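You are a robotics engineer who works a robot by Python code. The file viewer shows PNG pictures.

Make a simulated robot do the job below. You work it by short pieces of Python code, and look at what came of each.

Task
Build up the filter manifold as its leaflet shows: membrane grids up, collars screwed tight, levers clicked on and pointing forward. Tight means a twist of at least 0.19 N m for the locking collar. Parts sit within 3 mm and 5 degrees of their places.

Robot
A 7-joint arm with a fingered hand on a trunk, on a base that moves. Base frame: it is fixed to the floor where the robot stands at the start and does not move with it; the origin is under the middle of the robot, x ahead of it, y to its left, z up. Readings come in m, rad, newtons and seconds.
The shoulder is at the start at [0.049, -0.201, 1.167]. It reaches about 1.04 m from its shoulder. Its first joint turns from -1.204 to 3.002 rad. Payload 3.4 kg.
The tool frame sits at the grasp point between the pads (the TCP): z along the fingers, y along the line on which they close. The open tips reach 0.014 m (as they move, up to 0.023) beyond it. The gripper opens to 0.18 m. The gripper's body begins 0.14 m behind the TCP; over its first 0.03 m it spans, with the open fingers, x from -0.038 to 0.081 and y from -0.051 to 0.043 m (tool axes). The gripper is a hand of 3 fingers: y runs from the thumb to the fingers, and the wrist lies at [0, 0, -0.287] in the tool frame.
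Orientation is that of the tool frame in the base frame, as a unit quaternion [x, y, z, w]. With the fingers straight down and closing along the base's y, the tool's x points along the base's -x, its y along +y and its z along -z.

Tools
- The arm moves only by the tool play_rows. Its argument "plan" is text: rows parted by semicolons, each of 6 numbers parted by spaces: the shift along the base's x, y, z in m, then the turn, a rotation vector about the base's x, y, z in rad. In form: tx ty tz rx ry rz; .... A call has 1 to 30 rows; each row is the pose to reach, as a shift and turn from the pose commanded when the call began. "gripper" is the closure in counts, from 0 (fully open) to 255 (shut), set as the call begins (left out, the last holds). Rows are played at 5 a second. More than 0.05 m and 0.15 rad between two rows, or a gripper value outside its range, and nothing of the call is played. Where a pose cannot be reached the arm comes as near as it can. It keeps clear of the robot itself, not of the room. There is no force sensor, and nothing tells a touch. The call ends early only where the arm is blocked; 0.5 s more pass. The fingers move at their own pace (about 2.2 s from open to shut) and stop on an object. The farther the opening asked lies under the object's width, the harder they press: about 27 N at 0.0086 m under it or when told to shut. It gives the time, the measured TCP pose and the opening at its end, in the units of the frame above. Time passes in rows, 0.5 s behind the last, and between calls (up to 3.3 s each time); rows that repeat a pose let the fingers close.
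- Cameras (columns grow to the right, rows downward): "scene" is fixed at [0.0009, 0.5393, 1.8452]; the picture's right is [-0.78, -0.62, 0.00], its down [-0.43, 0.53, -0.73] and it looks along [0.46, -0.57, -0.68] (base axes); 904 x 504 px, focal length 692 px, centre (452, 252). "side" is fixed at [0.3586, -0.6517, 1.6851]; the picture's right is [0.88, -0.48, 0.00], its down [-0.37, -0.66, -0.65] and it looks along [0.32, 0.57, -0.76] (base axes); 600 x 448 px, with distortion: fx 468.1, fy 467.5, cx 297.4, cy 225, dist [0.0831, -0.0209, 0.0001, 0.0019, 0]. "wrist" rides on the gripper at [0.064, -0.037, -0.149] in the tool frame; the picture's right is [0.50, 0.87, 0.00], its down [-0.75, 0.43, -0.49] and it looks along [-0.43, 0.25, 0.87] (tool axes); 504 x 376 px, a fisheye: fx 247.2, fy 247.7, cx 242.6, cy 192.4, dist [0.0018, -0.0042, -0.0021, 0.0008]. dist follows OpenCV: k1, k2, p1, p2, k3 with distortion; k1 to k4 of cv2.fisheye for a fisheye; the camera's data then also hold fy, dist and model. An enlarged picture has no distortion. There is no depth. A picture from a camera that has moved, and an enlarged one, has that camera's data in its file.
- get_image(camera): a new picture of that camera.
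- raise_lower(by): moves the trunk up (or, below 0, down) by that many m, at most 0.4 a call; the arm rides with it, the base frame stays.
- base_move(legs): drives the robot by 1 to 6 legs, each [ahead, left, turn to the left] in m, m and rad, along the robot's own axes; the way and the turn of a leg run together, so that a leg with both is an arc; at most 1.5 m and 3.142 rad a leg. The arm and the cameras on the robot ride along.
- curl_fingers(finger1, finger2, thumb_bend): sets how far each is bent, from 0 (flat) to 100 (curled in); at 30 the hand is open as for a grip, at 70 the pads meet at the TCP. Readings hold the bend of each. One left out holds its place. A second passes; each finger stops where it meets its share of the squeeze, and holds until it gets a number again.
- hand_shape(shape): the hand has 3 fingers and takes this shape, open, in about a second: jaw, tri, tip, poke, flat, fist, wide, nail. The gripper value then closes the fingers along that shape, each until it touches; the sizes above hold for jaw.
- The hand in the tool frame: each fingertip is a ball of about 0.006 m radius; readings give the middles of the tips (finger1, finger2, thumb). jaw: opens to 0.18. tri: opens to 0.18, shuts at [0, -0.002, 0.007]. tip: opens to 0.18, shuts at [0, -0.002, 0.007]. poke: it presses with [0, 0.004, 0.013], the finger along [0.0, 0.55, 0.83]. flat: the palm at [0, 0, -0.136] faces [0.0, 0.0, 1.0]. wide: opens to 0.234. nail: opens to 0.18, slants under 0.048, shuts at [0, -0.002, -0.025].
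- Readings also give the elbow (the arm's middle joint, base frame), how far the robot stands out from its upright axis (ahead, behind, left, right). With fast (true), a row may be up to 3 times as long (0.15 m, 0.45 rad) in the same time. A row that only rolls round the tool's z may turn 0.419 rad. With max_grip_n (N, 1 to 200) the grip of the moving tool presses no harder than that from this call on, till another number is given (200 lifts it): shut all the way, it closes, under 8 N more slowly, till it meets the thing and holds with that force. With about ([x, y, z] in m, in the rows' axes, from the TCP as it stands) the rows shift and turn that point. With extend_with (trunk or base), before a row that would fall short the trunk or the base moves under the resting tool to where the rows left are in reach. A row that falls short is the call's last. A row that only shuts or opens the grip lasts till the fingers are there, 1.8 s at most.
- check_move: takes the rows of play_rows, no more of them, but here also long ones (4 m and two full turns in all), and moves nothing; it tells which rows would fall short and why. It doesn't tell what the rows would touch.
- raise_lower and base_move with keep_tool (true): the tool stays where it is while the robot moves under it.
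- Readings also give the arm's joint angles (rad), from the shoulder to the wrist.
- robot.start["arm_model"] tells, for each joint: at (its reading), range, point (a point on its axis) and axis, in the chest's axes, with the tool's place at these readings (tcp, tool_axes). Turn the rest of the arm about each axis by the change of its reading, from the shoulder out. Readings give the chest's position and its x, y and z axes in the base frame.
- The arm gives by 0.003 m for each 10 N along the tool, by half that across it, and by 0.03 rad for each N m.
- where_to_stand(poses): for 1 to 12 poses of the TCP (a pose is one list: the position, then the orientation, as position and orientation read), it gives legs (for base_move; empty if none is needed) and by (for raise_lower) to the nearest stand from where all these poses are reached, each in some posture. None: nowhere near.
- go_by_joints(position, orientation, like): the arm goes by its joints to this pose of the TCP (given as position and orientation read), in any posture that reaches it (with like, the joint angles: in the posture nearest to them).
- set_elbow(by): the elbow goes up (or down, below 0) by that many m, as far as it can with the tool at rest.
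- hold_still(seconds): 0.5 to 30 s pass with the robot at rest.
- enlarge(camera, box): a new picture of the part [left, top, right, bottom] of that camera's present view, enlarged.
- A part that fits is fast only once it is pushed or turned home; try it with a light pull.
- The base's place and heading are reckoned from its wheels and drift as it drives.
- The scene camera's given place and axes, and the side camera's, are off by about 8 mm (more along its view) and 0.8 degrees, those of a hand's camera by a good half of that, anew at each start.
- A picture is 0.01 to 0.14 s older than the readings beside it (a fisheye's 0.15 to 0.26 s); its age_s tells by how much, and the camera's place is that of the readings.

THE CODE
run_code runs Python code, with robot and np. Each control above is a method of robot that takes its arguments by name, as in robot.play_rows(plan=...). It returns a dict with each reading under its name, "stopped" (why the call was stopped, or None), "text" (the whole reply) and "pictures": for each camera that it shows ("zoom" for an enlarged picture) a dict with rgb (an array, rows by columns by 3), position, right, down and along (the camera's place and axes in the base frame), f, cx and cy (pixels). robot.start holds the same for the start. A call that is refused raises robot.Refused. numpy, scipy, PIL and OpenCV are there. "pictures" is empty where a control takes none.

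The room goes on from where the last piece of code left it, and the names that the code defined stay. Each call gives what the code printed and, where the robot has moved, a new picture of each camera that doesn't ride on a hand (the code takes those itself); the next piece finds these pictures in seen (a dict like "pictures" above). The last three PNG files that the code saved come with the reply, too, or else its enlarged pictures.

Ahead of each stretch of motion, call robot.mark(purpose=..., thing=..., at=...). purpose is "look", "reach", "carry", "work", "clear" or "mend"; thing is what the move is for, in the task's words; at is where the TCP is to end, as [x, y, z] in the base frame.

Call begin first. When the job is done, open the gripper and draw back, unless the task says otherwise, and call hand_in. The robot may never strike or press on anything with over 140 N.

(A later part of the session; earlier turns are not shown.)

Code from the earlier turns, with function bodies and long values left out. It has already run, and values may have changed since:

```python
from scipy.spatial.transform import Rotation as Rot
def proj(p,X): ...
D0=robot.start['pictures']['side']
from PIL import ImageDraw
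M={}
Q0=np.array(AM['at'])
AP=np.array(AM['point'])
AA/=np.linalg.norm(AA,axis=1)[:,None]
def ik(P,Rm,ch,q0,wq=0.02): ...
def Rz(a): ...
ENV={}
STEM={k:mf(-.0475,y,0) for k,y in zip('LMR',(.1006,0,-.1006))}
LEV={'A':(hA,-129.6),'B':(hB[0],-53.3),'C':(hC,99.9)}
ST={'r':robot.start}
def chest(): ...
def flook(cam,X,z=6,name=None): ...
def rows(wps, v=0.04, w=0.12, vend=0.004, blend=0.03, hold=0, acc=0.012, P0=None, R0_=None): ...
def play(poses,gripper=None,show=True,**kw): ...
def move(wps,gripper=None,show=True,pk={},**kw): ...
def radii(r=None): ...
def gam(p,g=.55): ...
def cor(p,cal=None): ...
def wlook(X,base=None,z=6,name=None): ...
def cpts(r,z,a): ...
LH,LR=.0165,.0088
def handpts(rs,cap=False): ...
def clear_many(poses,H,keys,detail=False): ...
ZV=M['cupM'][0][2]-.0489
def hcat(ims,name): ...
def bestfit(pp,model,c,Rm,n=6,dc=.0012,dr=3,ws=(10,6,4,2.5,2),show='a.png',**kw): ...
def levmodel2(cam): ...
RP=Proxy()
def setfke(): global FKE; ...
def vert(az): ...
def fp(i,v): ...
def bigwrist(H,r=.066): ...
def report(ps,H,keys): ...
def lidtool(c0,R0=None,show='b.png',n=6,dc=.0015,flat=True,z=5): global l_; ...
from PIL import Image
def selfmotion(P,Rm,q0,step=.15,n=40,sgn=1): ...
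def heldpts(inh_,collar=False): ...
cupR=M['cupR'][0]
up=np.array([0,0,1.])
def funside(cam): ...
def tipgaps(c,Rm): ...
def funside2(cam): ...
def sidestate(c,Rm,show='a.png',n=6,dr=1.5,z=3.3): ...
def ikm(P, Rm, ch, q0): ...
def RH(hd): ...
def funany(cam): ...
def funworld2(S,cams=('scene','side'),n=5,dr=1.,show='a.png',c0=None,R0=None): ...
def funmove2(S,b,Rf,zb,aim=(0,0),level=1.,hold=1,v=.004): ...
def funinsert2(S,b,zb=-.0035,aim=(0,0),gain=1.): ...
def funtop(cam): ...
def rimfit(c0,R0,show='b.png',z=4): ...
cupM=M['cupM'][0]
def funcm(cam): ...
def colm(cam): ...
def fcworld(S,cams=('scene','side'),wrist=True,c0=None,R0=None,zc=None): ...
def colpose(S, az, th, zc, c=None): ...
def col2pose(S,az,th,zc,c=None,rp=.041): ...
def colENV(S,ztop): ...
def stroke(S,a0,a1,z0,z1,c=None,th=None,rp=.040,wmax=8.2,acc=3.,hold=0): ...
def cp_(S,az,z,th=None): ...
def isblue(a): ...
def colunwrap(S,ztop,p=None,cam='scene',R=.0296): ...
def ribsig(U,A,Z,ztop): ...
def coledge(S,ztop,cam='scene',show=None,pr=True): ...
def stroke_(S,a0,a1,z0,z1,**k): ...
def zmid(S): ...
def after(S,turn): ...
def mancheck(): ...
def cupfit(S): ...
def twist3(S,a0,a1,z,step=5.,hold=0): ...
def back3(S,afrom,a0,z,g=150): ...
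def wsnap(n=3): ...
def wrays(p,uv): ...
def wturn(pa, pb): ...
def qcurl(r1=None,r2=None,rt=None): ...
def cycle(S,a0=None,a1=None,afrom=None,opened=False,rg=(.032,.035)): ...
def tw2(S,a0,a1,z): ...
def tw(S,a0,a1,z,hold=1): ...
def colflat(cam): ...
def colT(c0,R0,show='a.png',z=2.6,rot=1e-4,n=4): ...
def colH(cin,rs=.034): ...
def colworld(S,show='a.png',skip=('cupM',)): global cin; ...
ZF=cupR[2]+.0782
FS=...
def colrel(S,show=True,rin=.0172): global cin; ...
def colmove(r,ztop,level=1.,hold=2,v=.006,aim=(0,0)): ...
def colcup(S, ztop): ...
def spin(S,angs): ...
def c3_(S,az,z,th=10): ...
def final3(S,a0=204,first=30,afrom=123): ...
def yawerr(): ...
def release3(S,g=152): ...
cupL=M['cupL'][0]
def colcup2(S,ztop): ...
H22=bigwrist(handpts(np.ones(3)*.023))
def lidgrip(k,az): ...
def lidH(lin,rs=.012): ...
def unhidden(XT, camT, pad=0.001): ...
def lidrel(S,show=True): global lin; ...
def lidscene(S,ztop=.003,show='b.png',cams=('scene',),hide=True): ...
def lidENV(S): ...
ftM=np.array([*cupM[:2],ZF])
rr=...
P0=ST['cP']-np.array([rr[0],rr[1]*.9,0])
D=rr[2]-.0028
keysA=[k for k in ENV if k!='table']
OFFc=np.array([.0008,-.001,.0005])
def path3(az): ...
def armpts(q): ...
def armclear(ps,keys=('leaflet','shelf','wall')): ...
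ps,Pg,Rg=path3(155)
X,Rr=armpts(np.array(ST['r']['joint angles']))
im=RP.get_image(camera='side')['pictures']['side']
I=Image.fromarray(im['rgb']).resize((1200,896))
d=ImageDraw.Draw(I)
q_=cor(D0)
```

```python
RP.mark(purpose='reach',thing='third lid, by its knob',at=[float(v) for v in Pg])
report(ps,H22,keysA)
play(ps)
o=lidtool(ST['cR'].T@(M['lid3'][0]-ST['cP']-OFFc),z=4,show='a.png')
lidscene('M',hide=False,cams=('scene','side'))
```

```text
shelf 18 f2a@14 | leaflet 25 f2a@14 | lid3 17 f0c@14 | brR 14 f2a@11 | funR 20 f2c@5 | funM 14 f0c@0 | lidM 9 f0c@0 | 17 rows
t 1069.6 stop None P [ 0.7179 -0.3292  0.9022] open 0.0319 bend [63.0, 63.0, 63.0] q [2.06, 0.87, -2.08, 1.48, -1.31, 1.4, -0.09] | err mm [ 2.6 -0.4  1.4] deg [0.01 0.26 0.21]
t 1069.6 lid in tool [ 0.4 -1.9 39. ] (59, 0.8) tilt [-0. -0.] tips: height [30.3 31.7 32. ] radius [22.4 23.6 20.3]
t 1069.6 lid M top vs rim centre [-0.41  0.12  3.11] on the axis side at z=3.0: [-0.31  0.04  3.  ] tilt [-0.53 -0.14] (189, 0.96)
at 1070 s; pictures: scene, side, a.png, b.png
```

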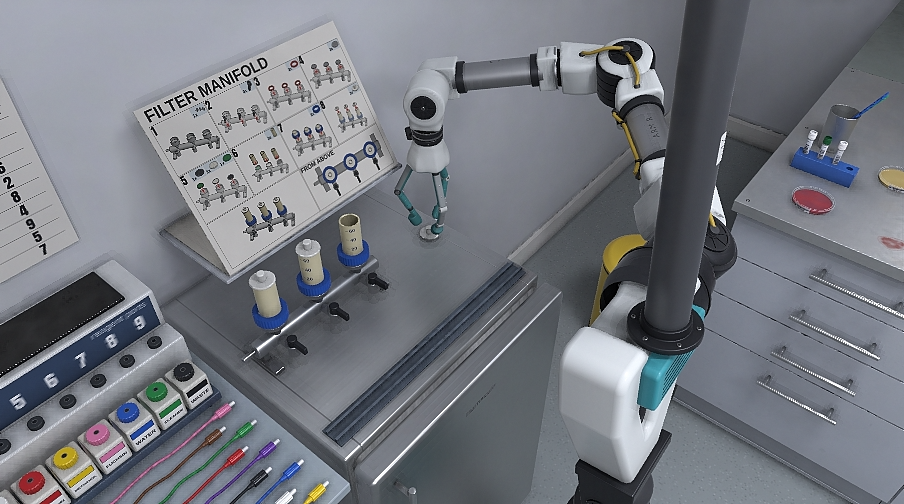

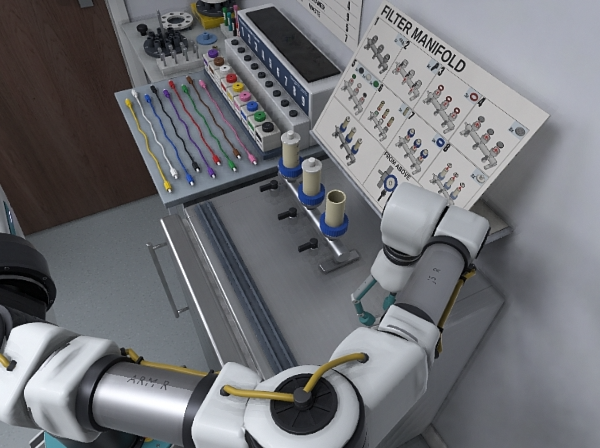

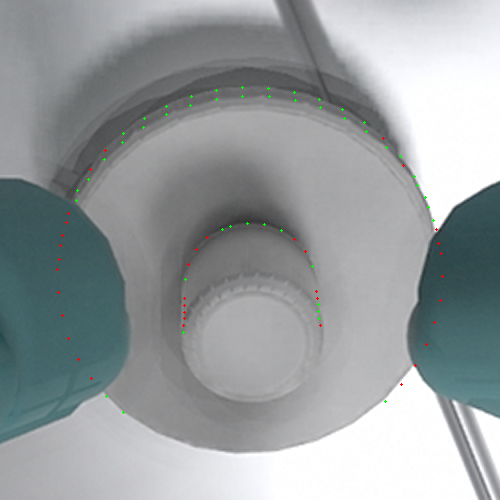

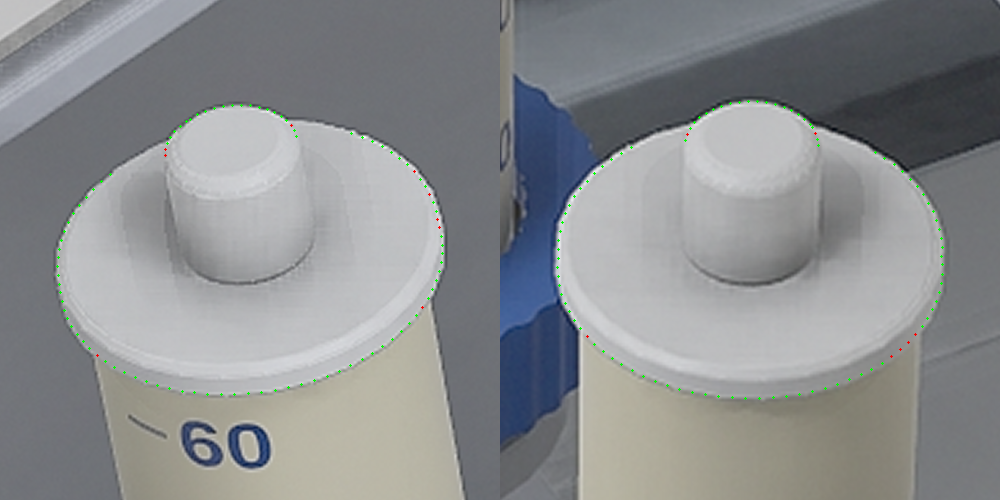

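```python
Pg=ST['cP']+ST['cR']@np.array([o[0][0],o[0][1],0])*.75-up*.0235
pd=rows([(Pg+up*.01,Rg),(Pg,Rg)],v=.01,acc=.005,vend=.003);report(pd,H22,keysA)
play(pd)
play([(Pg,Rg)],gripper=255,max_grip_n=10);print(radii())
lin=(np.array([0,0,.0145]),ST['cR'].T)
ENV.pop('lid3');keysA=[k for k in ENV if k!='table']
OFFc=np.array([.0006,-.0005,.0002])
ftR=np.array([*cupR[:2],ZF]);Rl_=vert(170);Pc=ftR+[.0,.0,.0107+.006]-Rl_@lin[0]-OFFc
RP.mark(purpose='carry',thing='lid onto the funnel in cup R',at=[float(v) for v in Pc-up*.0137])
w=[(Pg+[-.004,0,.025],Rg),(Pg+[-.035,.02,.10],Rg),(np.array([.69,-.21,1.066]),vert(163)),(Pc+[-.012,-.025,.014],Rl_),(Pc,Rl_)]
ps=rows(w,v=.04,w=.13,acc=.007,vend=.003,hold=2);report(ps,lidH(lin),keysA)
m=min(clear_many(ps[1:],lidH(lin),[k for k in keysA if k!='table2'],True));print(m)
if m[0]>4 and .009<radii()[0].mean()<.014:
    play(ps);print(radii());rr=lidrel('R')
```

```text
shelf 19 f2a@0 | leaflet 25 cam@3 | lid3 3 f0c@3 | table2 14 f0c@3 | brR 17 palm@2 | 4 rows
t 1071.0 stop None P [ 0.7198 -0.3298  0.8778] open 0.0319 bend [63.0, 63.0, 63.0] q [2.05, 0.86, -2.12, 1.48, -1.31, 1.35, -0.09] | err mm [ 3.1 -1.5  0.5] deg [0.01 0.26 0.21]
t 1072.5 stop None P [ 0.7184 -0.3296  0.878 ] open 0.012 bend [69.0, 66.0, 68.0] q [2.05, 0.86, -2.12, 1.48, -1.31, 1.34, -0.08] | err mm [ 1.7 -1.3  0.7] deg [0.01 0.26 0.21]
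(array([0.0094, 0.0136, 0.0102]), array([0.0071, 0.0071, 0.0079]))
shelf 24 f2a@1 | leaflet 26 cam@0 | table2 9 held@0 | brR 17 f2a@3 | funR 5 held@14 | 17 rows
(5.2, 'funR', 'held')
t 1076.0 stop None P [ 0.7307 -0.1206  1.0612] open 0.0124 bend [69.0, 67.0, 67.0] q [2.2, 0.42, -1.94, 1.25, -1.09, 1.59, -0.12] | err mm [ 1.6 -2.2  0.7] deg [-0.07  0.15  0.06]
(array([0.0094, 0.0136, 0.0101]), array([0.0071, 0.0071, 0.0063]))
t 1076.0 lid-funnel mm [-3.52  0.28 14.99] res [ 0.08  0.14 -0.03 -0.08 -0.14  0.04 -0.18] wrist [-3.6  0.1 15. ] [(55, 0.98), (80, 0.97)] scene [-5.1  1.9 16.8] [(43, 0.95), (133, 0.98)] in tool [-3.3  0.7 14.4] tilt [-0.47 -0.03]
at 1076 s; pictures: scene, side, a.png, c.png, b.png
```

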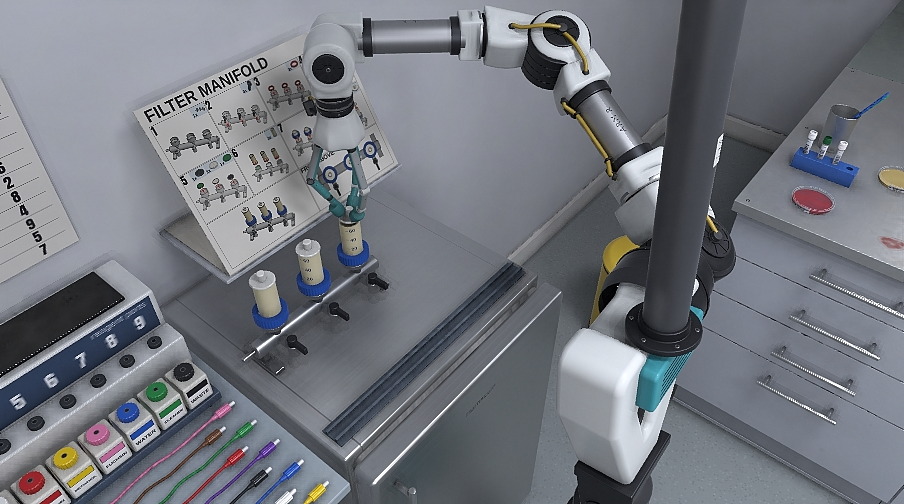

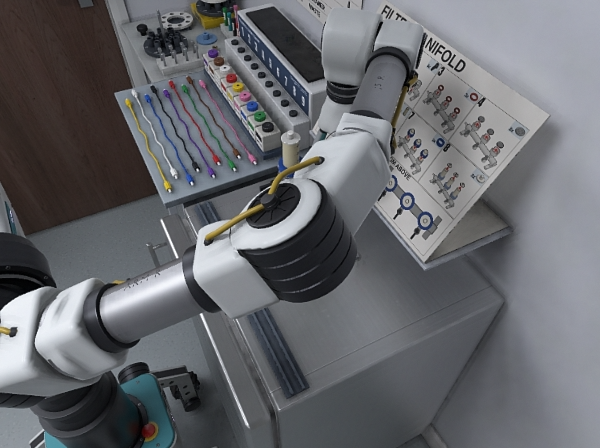

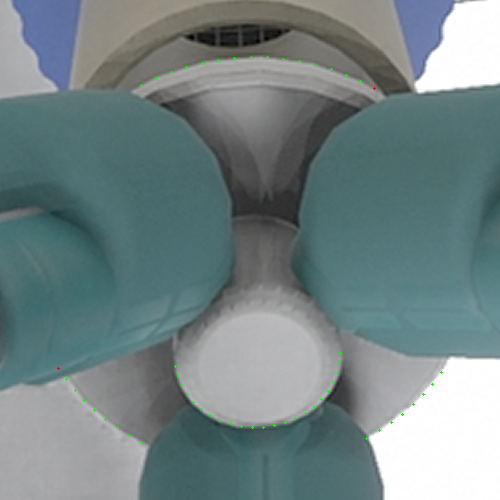

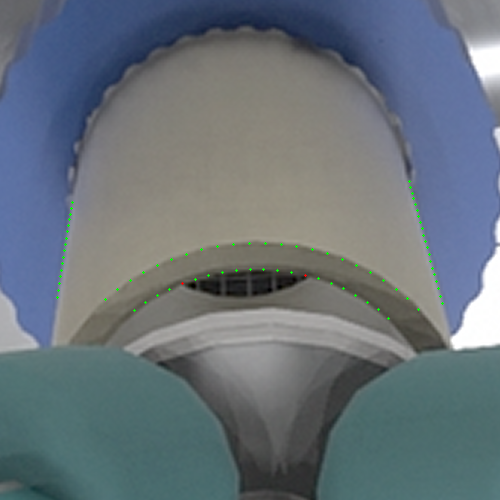

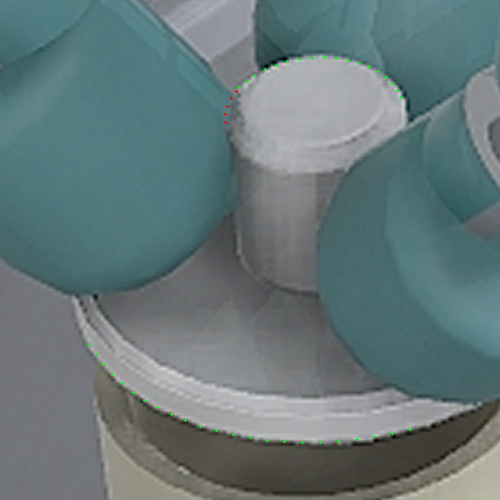

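```python
move([(ST['cP']-rr+up*.0138,ST['cR'])],v=.003,acc=.002,vend=.001,hold=2)
rr=lidrel('R')
```

```text
t 1077.1 stop None P [ 0.7348 -0.121   1.0594] open 0.0124 bend [69.0, 67.0, 67.0] q [2.19, 0.42, -1.94, 1.24, -1.09, 1.6, -0.13] | err mm [ 2.1 -2.3  0.1] deg [-0.07  0.15  0.06]
t 1077.1 lid-funnel mm [ 1.43 -0.13 13.04] res [-0.2  -0.29  0.08  0.2   0.29 -0.05 -0.25] wrist [ 0.4  0.3 10.3] [(49, 1.0), (43, 0.98)] scene [-0.9  1.5 15.4] [(44, 0.93), (139, 0.97)] in tool [-3.3  0.6 14.4] tilt [-0.8 -0.1]
at 1077 s; pictures: scene, side, a.png, c.png, b.png
```

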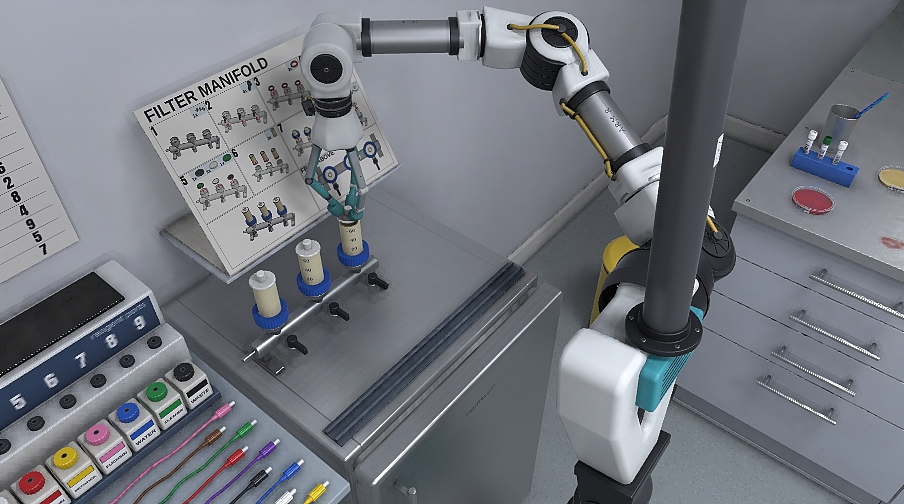

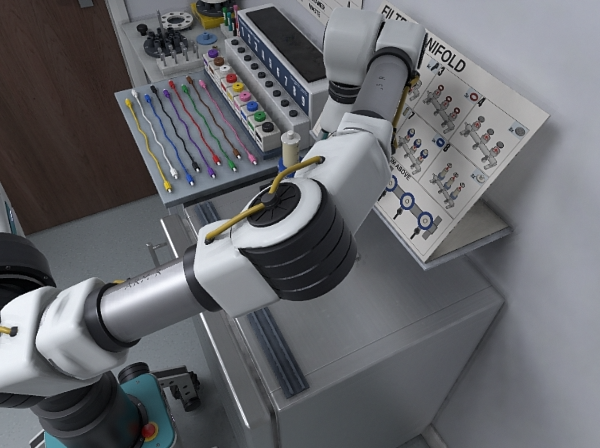

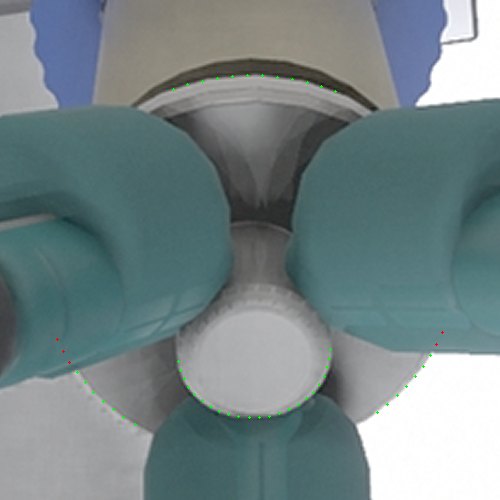

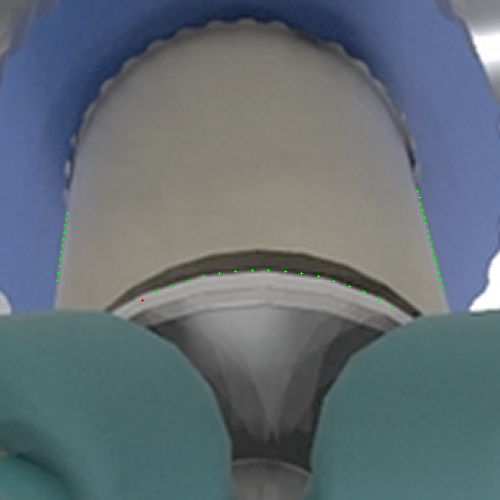

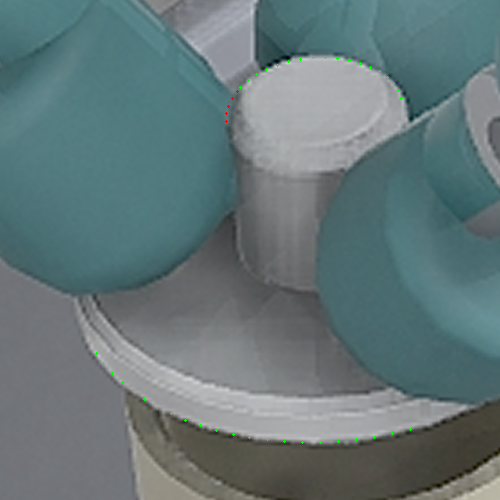

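```python
P0=ST['cP']-np.array([.0003,.0001,0]);D=.0111
play([(P0-up*z,ST['cR']) for z in (.001,.0025,.004,.006,.008,D-.001,D,D,D)]);print(radii())
lidscene('R')
```

```text
t 1079.0 stop None P [ 0.734  -0.1209  1.0488] open 0.0122 bend [69.0, 67.0, 67.0] q [2.18, 0.42, -1.95, 1.26, -1.1, 1.58, -0.12] | err mm [ 1.6 -2.1  0.6] deg [-0.07  0.15 -0.09]
(array([0.0094, 0.0136, 0.01  ]), array([0.0071, 0.0071, 0.0076]))
t 1079.0 lid R top vs rim centre [0.43 0.35 3.31] on the axis side at z=3.0: [0.7 0.1 3. ] tilt [ 0.02 -0.07] (41, 0.95)
at 1079 s; pictures: scene, side, b.png
```

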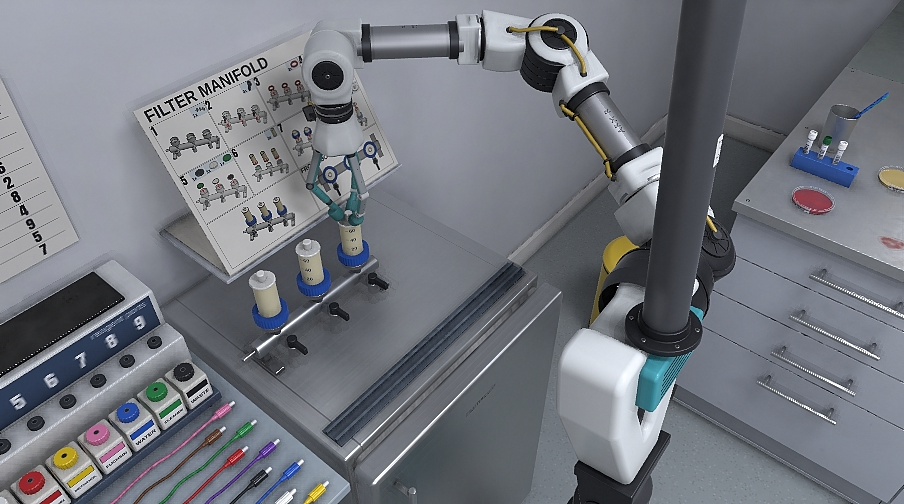

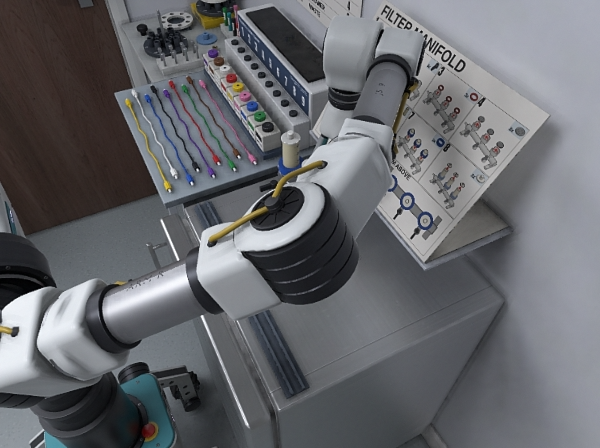

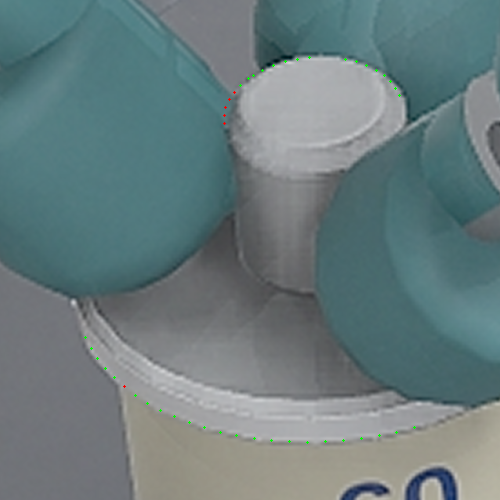

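```python
lidENV('R');keysA=[k for k in ENV if k!='table']
Pend=np.array([.60,-.37,1.03]);Rend=vert(165)
RP.mark(purpose='clear',thing='lid on funnel R; hand clear of the manifold',at=[float(v) for v in Pend])
play([(ST['cP'],ST['cR'])],gripper=205);print(radii())
p1=rows([(ST['cP']+up*.028,ST['cR']),(ST['cP']+[-.03,-.03,.04],ST['cR'])],v=.03,acc=.01,vend=.025)
report(p1,H22,keysA)
p2=rows([(np.array([.63,-.24,1.08]),Rend),(Pend,Rend)],P0=p1[-1][0],R0_=p1[-1][1],v=.04,acc=.02,hold=1)
Hs=[bigwrist(handpts(np.ones(3)*min(.024+.008*(i+1),.096))) for i in range(len(p2))]
cl=[clear_many([p],H,keysA,True)[0] for p,H in zip(p2,Hs)];print(cl,armclear(p1+p2))
if min(cl)[0]>8:
    play(p1);play(p2,gripper=0)
```

```text
t 1080.2 stop None P [ 0.7339 -0.1209  1.0488] open 0.0359 bend [62.0, 62.0, 62.0] q [2.18, 0.42, -1.95, 1.26, -1.1, 1.58, -0.12] | err mm [ 1.5 -2.1  0.6] deg [-0.07  0.15  0.06]
(array([0.0236, 0.0242, 0.0237]), array([0.0069, 0.0064, 0.0068]))
funR 14 f1c@0 | lidR 7 f1c@0 | 4 rows
[(32.0, 'lidR', 'f2c'), (50.9, 'lidR', 'f2c'), (66.9, 'brR', 'f0c'), (64.1, 'brR', 'f0c'), (54.3, 'brR', 'f2c'), (39.8, 'brR', 'f2c'), (37.6, 'brR', 'f2c'), (42.5, 'brR', 'f2c'), (41.3, 'brR', 'f2c'), (41.3, 'brR', 'f2c')] ([(115, 'leaflet'), (124, 'leaflet'), (140, 'leaflet'), (155, 'leaflet'), (163, 'leaflet'), (181, 'leaflet'), (199, 'leaflet'), (209, 'leaflet'), (213, 'leaflet'), (221, 'leaflet'), (231, 'leaflet'), (238, 'leaflet'), (240, 'leaflet'), (240, 'leaflet')], array([ 2.3671,  1.1422, -2.0211,  1.7853, -1.2698,  1.6949, -0.1807]))
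t 1081.5 stop None P [ 0.7042 -0.1518  1.0876] open 0.0359 bend [62.0, 62.0, 62.0] q [2.25, 0.52, -1.92, 1.35, -1.09, 1.64, -0.1] | err mm [ 1.8 -3.  -0.6] deg [-0.11  0.04  0.06]
t 1083.8 stop None P [ 0.602  -0.3711  1.03  ] open 0.18 bend [30.0, 30.0, 30.0] q [2.38, 1.13, -2.04, 1.78, -1.26, 1.69, -0.19] | err mm [ 2.  -1.1  0. ] deg [0.04 0.11 0.16]
at 1084 s; pictures: scene, side
```

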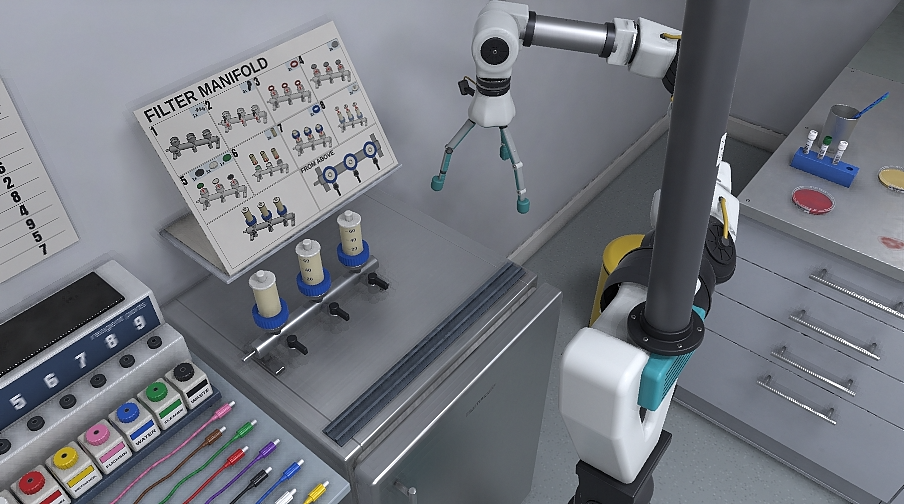

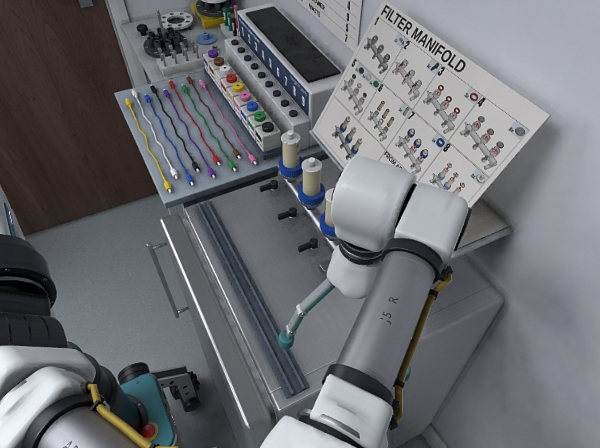

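```python
for s_ in 'LMR':
    lidscene(s_,hide=False,show=None);coledge(s_,M['cup'+s_][0][2]+.009)
a=flook('scene',cupM+[-.02,0,.0],2.6);Image.fromarray(gam(a,.75)).save('/tmp/a.png')
b_=flook('scene',np.array([.83,-.1,1.07]),2.8);Image.fromarray(gam(b_,.8)).save('/tmp/b.png')
pw=wlook(cupR+[0,.03,.02],z=2.2);pd_=flook('side',cupM+[-.03,0,-.01],3.5)
hcat([gam(pw,.8),np.array(Image.fromarray(gam(pd_,.75)).resize((675,504)))],'c.png')
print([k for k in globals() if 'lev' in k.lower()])
```

```text
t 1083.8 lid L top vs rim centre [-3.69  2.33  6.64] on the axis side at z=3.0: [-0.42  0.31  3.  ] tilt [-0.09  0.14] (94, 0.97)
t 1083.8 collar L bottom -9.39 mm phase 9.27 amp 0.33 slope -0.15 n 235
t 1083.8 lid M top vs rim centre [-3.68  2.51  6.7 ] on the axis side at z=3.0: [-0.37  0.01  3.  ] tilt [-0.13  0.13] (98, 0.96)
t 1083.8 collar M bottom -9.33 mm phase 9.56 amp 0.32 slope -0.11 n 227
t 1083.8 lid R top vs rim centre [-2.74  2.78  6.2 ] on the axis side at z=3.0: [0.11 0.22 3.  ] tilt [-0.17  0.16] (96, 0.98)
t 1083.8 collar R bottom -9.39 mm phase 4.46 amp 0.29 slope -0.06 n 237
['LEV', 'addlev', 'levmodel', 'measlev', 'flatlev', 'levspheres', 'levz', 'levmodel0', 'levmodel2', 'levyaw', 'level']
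at 1084 s; pictures: a.png, b.png, c.png
```

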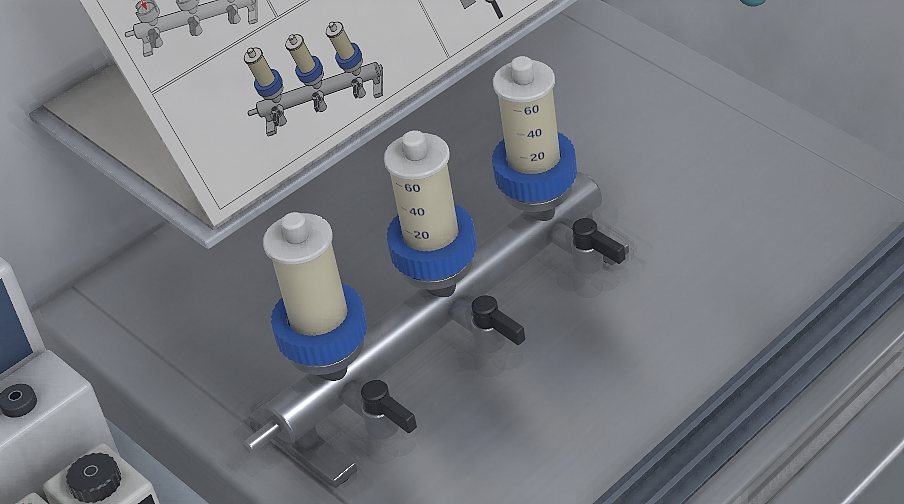

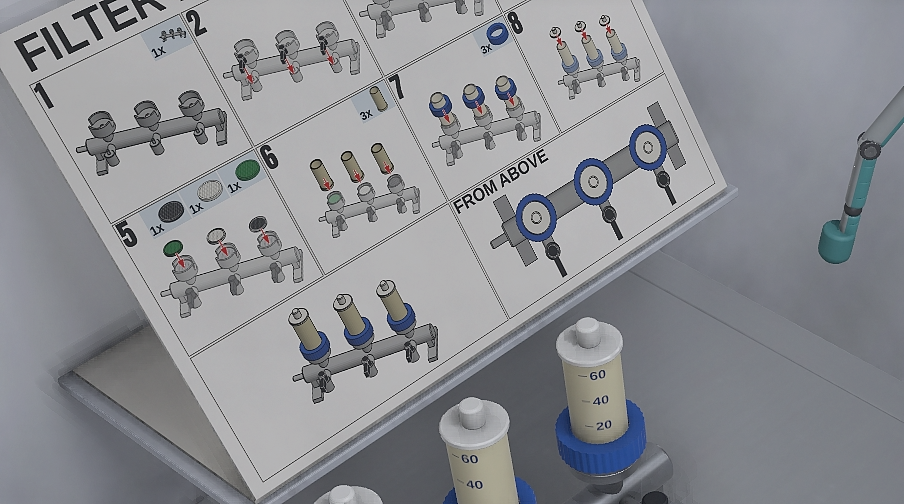

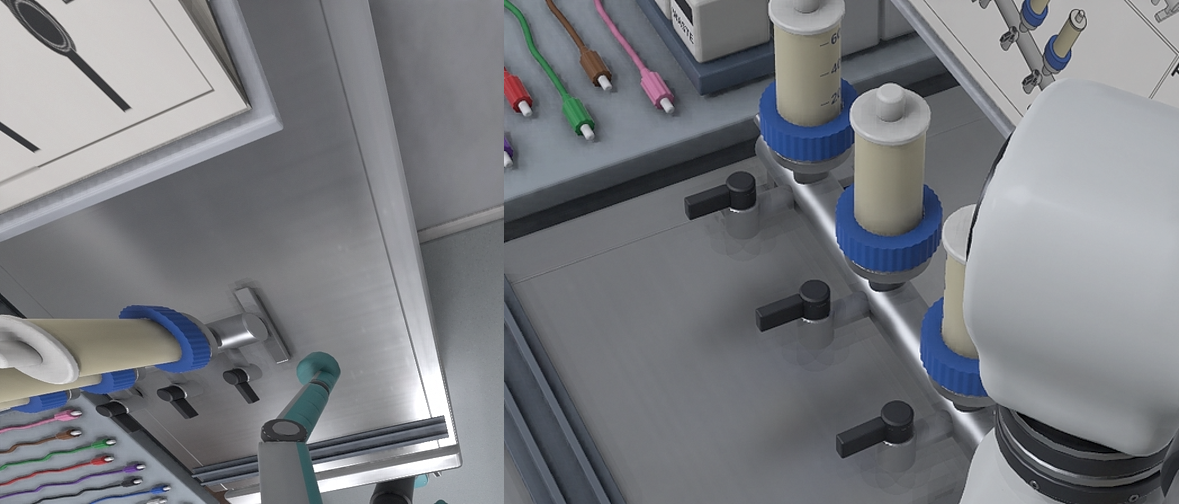

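```python
fw=np.degrees(np.arctan2(*(cupL-cupR)[1::-1]))+90;print('forward is',round(fw,2),'ZV',ZV)
ims=[]
for s_ in 'LMR':
    c=np.array([*STEM[s_][:2],ZV]);pp=[flook(k,c+[-.012,0,.008],6) for k in ('scene','side')]
    o=bestfit(pp,levmodel2,c,Rz(178.5),n=4,dc=.0004,dr=.7,ws=(8,5,3,2),posprior=.002,rotprior=np.array([.03,.03,.2]),show='t.png')
    print(s_,'offset mm',((o[0]-c)*1000).round(2),'yaw',round(np.degrees(np.arctan2(o[1][1,0],o[1][0,0]))%360,1),'tilt',np.degrees(o[1][:2,2]).round(1),o[2],'earlier',LEV[s_]);ims.append(np.array(Image.open('t.png').resize((600,300))))
Image.fromarray(np.concatenate(ims,0)).save('/tmp/a.png')
print(cupL,cupR)
```

```text
forward is 178.15 ZV 0.9024505554158202
Traceback (most recent call last):
  File "code118", line 5, in bestfit
    o=posefit(pp,model,c1,R1,ws=ws,**kw);sc=o[2][0]*o[2][1]
  File "code69", line 14, in posefit
    cur=model(Rm.T@(q['position']-c));X=np.concatenate([a for a,t in cur]);Tn=np.concatenate([t for a,t in cur])
  File "code119", line 4, in levmodel2
    return [cpts(LR-.0016,LH,full)]+levmodel0(cam)
                                    ~~~~~~~~~^^^^^
  File "code43", line 42, in levmodel
    return [cpts(LR,LH-.0014,full),cpts(LR,0,near),lpts([.011,s*.0037,.0003],[.034,s*.0037,.0003],14),lpts([.011,-s*.0037,.0132],[.034,-s*.0037,.0132],14)]
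                                                   ~~~~^^^^^^^^^^^^^^^^^^^^^^^^^^^^^^^^^^^^^^^^^^^^^^
TypeError: lpts() missing 2 required positional arguments: 'z1' and 'n'
at 1084 s; pictures: 3874_zoom.png, 3875_zoom.png
```

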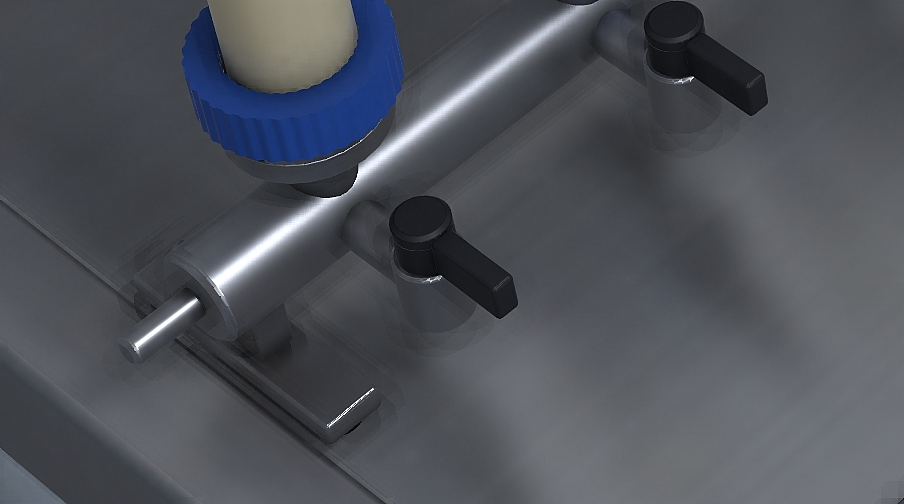

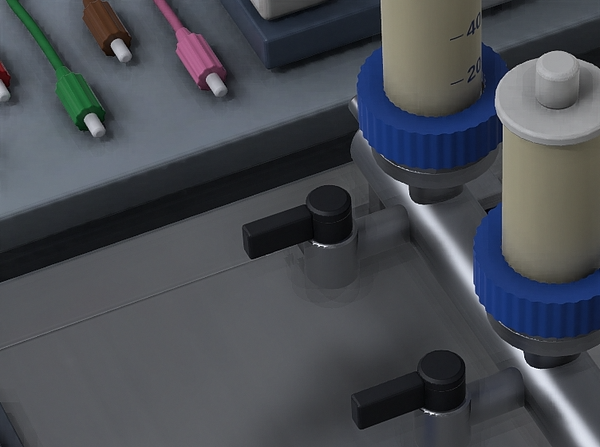

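```python
def seg(a,b,n):
    a,b=np.array(a),np.array(b);return np.linspace(a,b,n),np.tile((b-a)/np.linalg.norm(b-a),(n,1))
def levm(cam):
    full=np.linspace(0,2*np.pi,40,endpoint=False);a0=np.arctan2(cam[1],cam[0]);near=full[(np.cos(full-a0)>.2)&(np.cos(full)<.8)];s=np.sign(cam[1])
    return [cpts(LR-.0016,LH,full),cpts(LR,LH-.0014,full),cpts(LR,0,near),seg([.011,s*.0037,.0003],[.034,s*.0037,.0003],14),seg([.011,-s*.0037,.0132],[.034,-s*.0037,.0132],14)]
ims=[]
for s_ in 'LMR':
    c=np.array([*STEM[s_][:2],ZV]);pp=[flook(k,c+[-.012,0,.008],6) for k in ('scene','side')]
    o=bestfit(pp,levm,c,Rz(178.5),n=4,dc=.0004,dr=.7,ws=(8,5,3,2),posprior=.002,rotprior=np.array([.01,.01,.2]),show='t.png')
    print(s_,'offset mm',((o[0]-c)*1000).round(2),'yaw',round(np.degrees(np.arctan2(o[1][1,0],o[1][0,0]))%360,1),'tilt',np.degrees(o[1][:2,2]).round(1),o[2],'earlier',LEV[s_][1]);ims.append(np.array(Image.open('t.png').resize((700,350))))
Image.fromarray(np.concatenate(ims,0)).save('/tmp/a.png')
```

```text
L offset mm [-0.54 -0.12  0.01] yaw 177.4 tilt [1.1 0. ] (226, 0.81) earlier 178.1
M offset mm [-0.49 -0.13 -0.02] yaw 177.6 tilt [1.  0.1] (224, 0.81) earlier 178.3
R offset mm [-0.57 -0.21 -0.11] yaw 179.6 tilt [1.1 0.5] (219, 0.79) earlier 180.4
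at 1084 s; pictures: t.png, a.png
```

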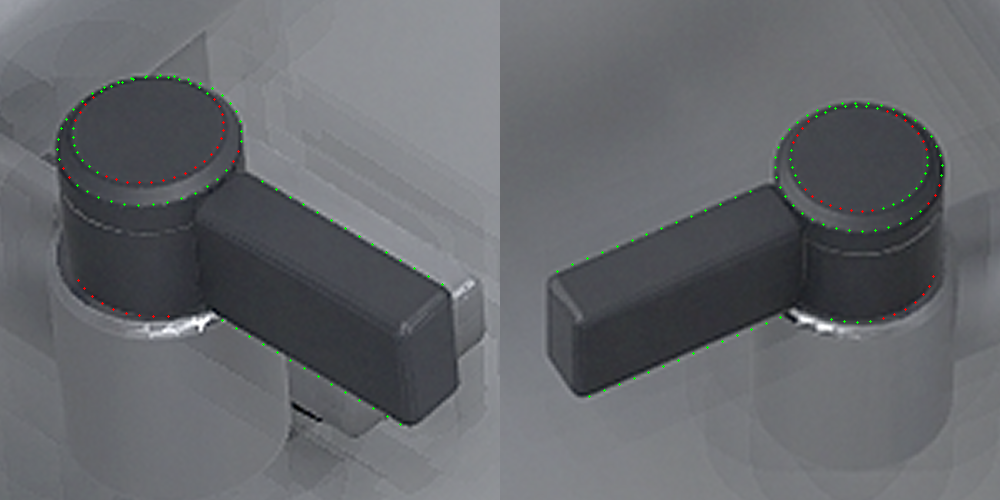

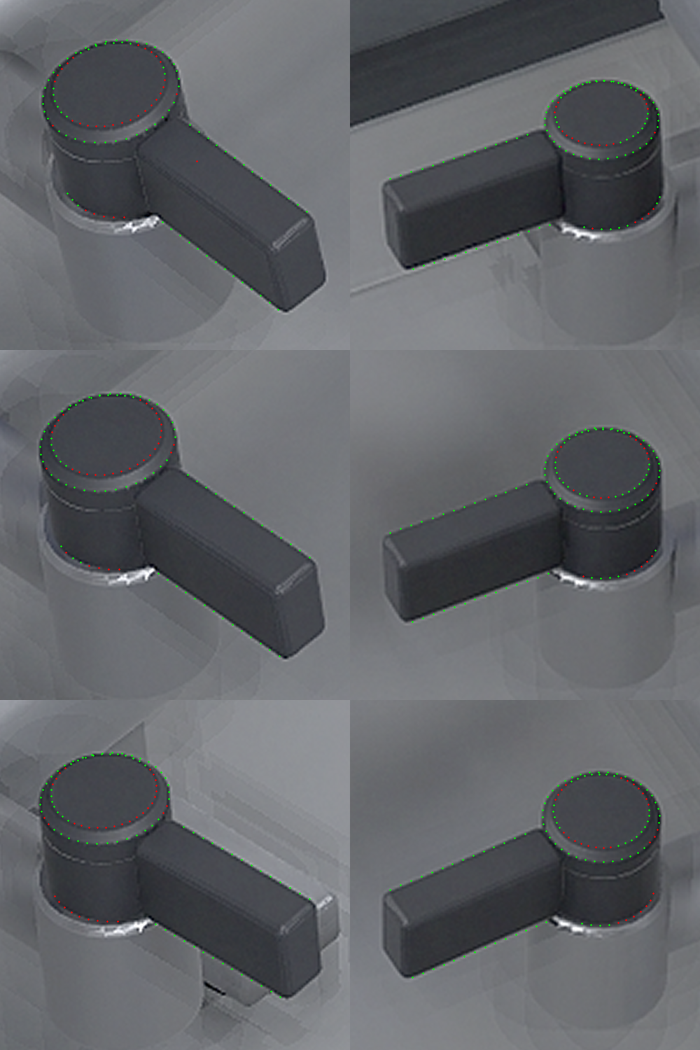

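```python
out=[]
for c in ('scene','side'):
    a=np.array(robot.start['pictures'][c]['rgb']).astype(np.uint8);b=np.array(RP.get_image(camera=c)['pictures'][c]['rgb']).astype(np.uint8)
    Image.fromarray(np.concatenate([a,b],0 if c=='scene' else 1)).save('/tmp/cmp_%s.png'%c)
```

```text
at 1084 s; pictures: cmp_scene.png, cmp_side.png
```

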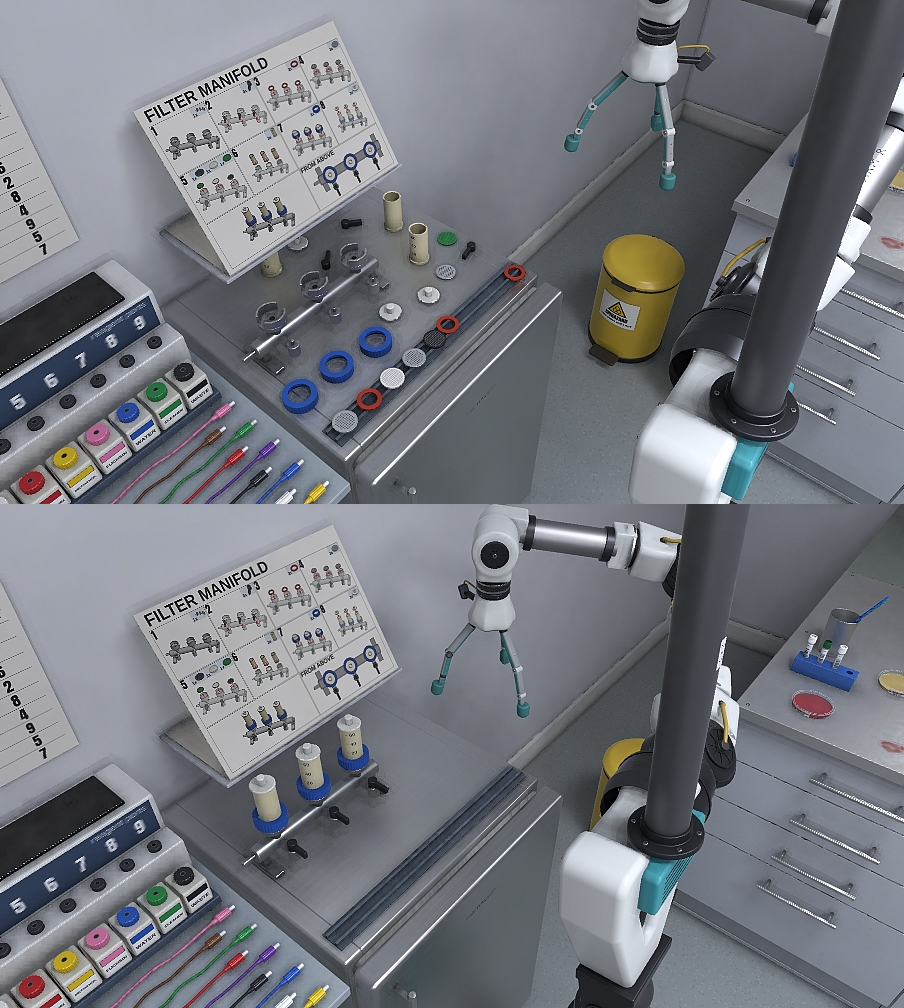

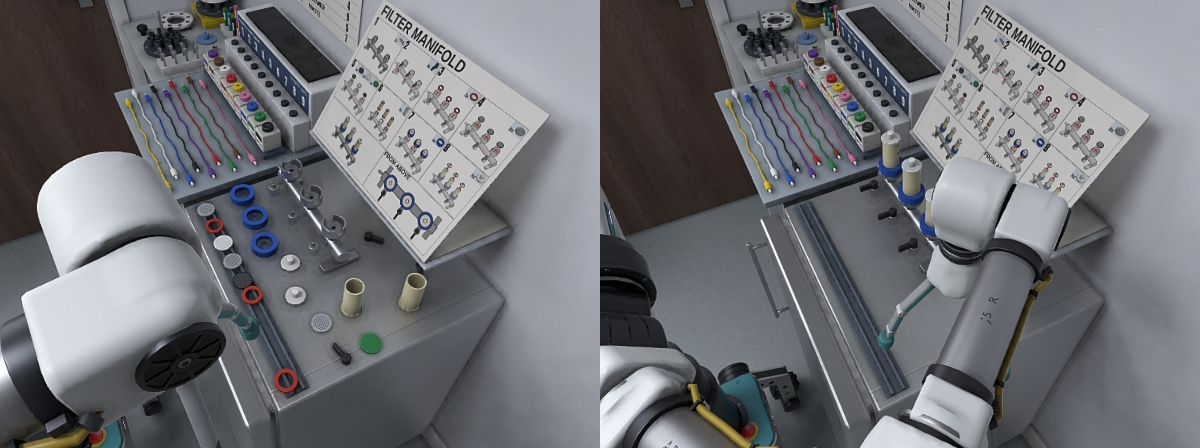

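Request:
hand_in()

```text
Handed in.
```

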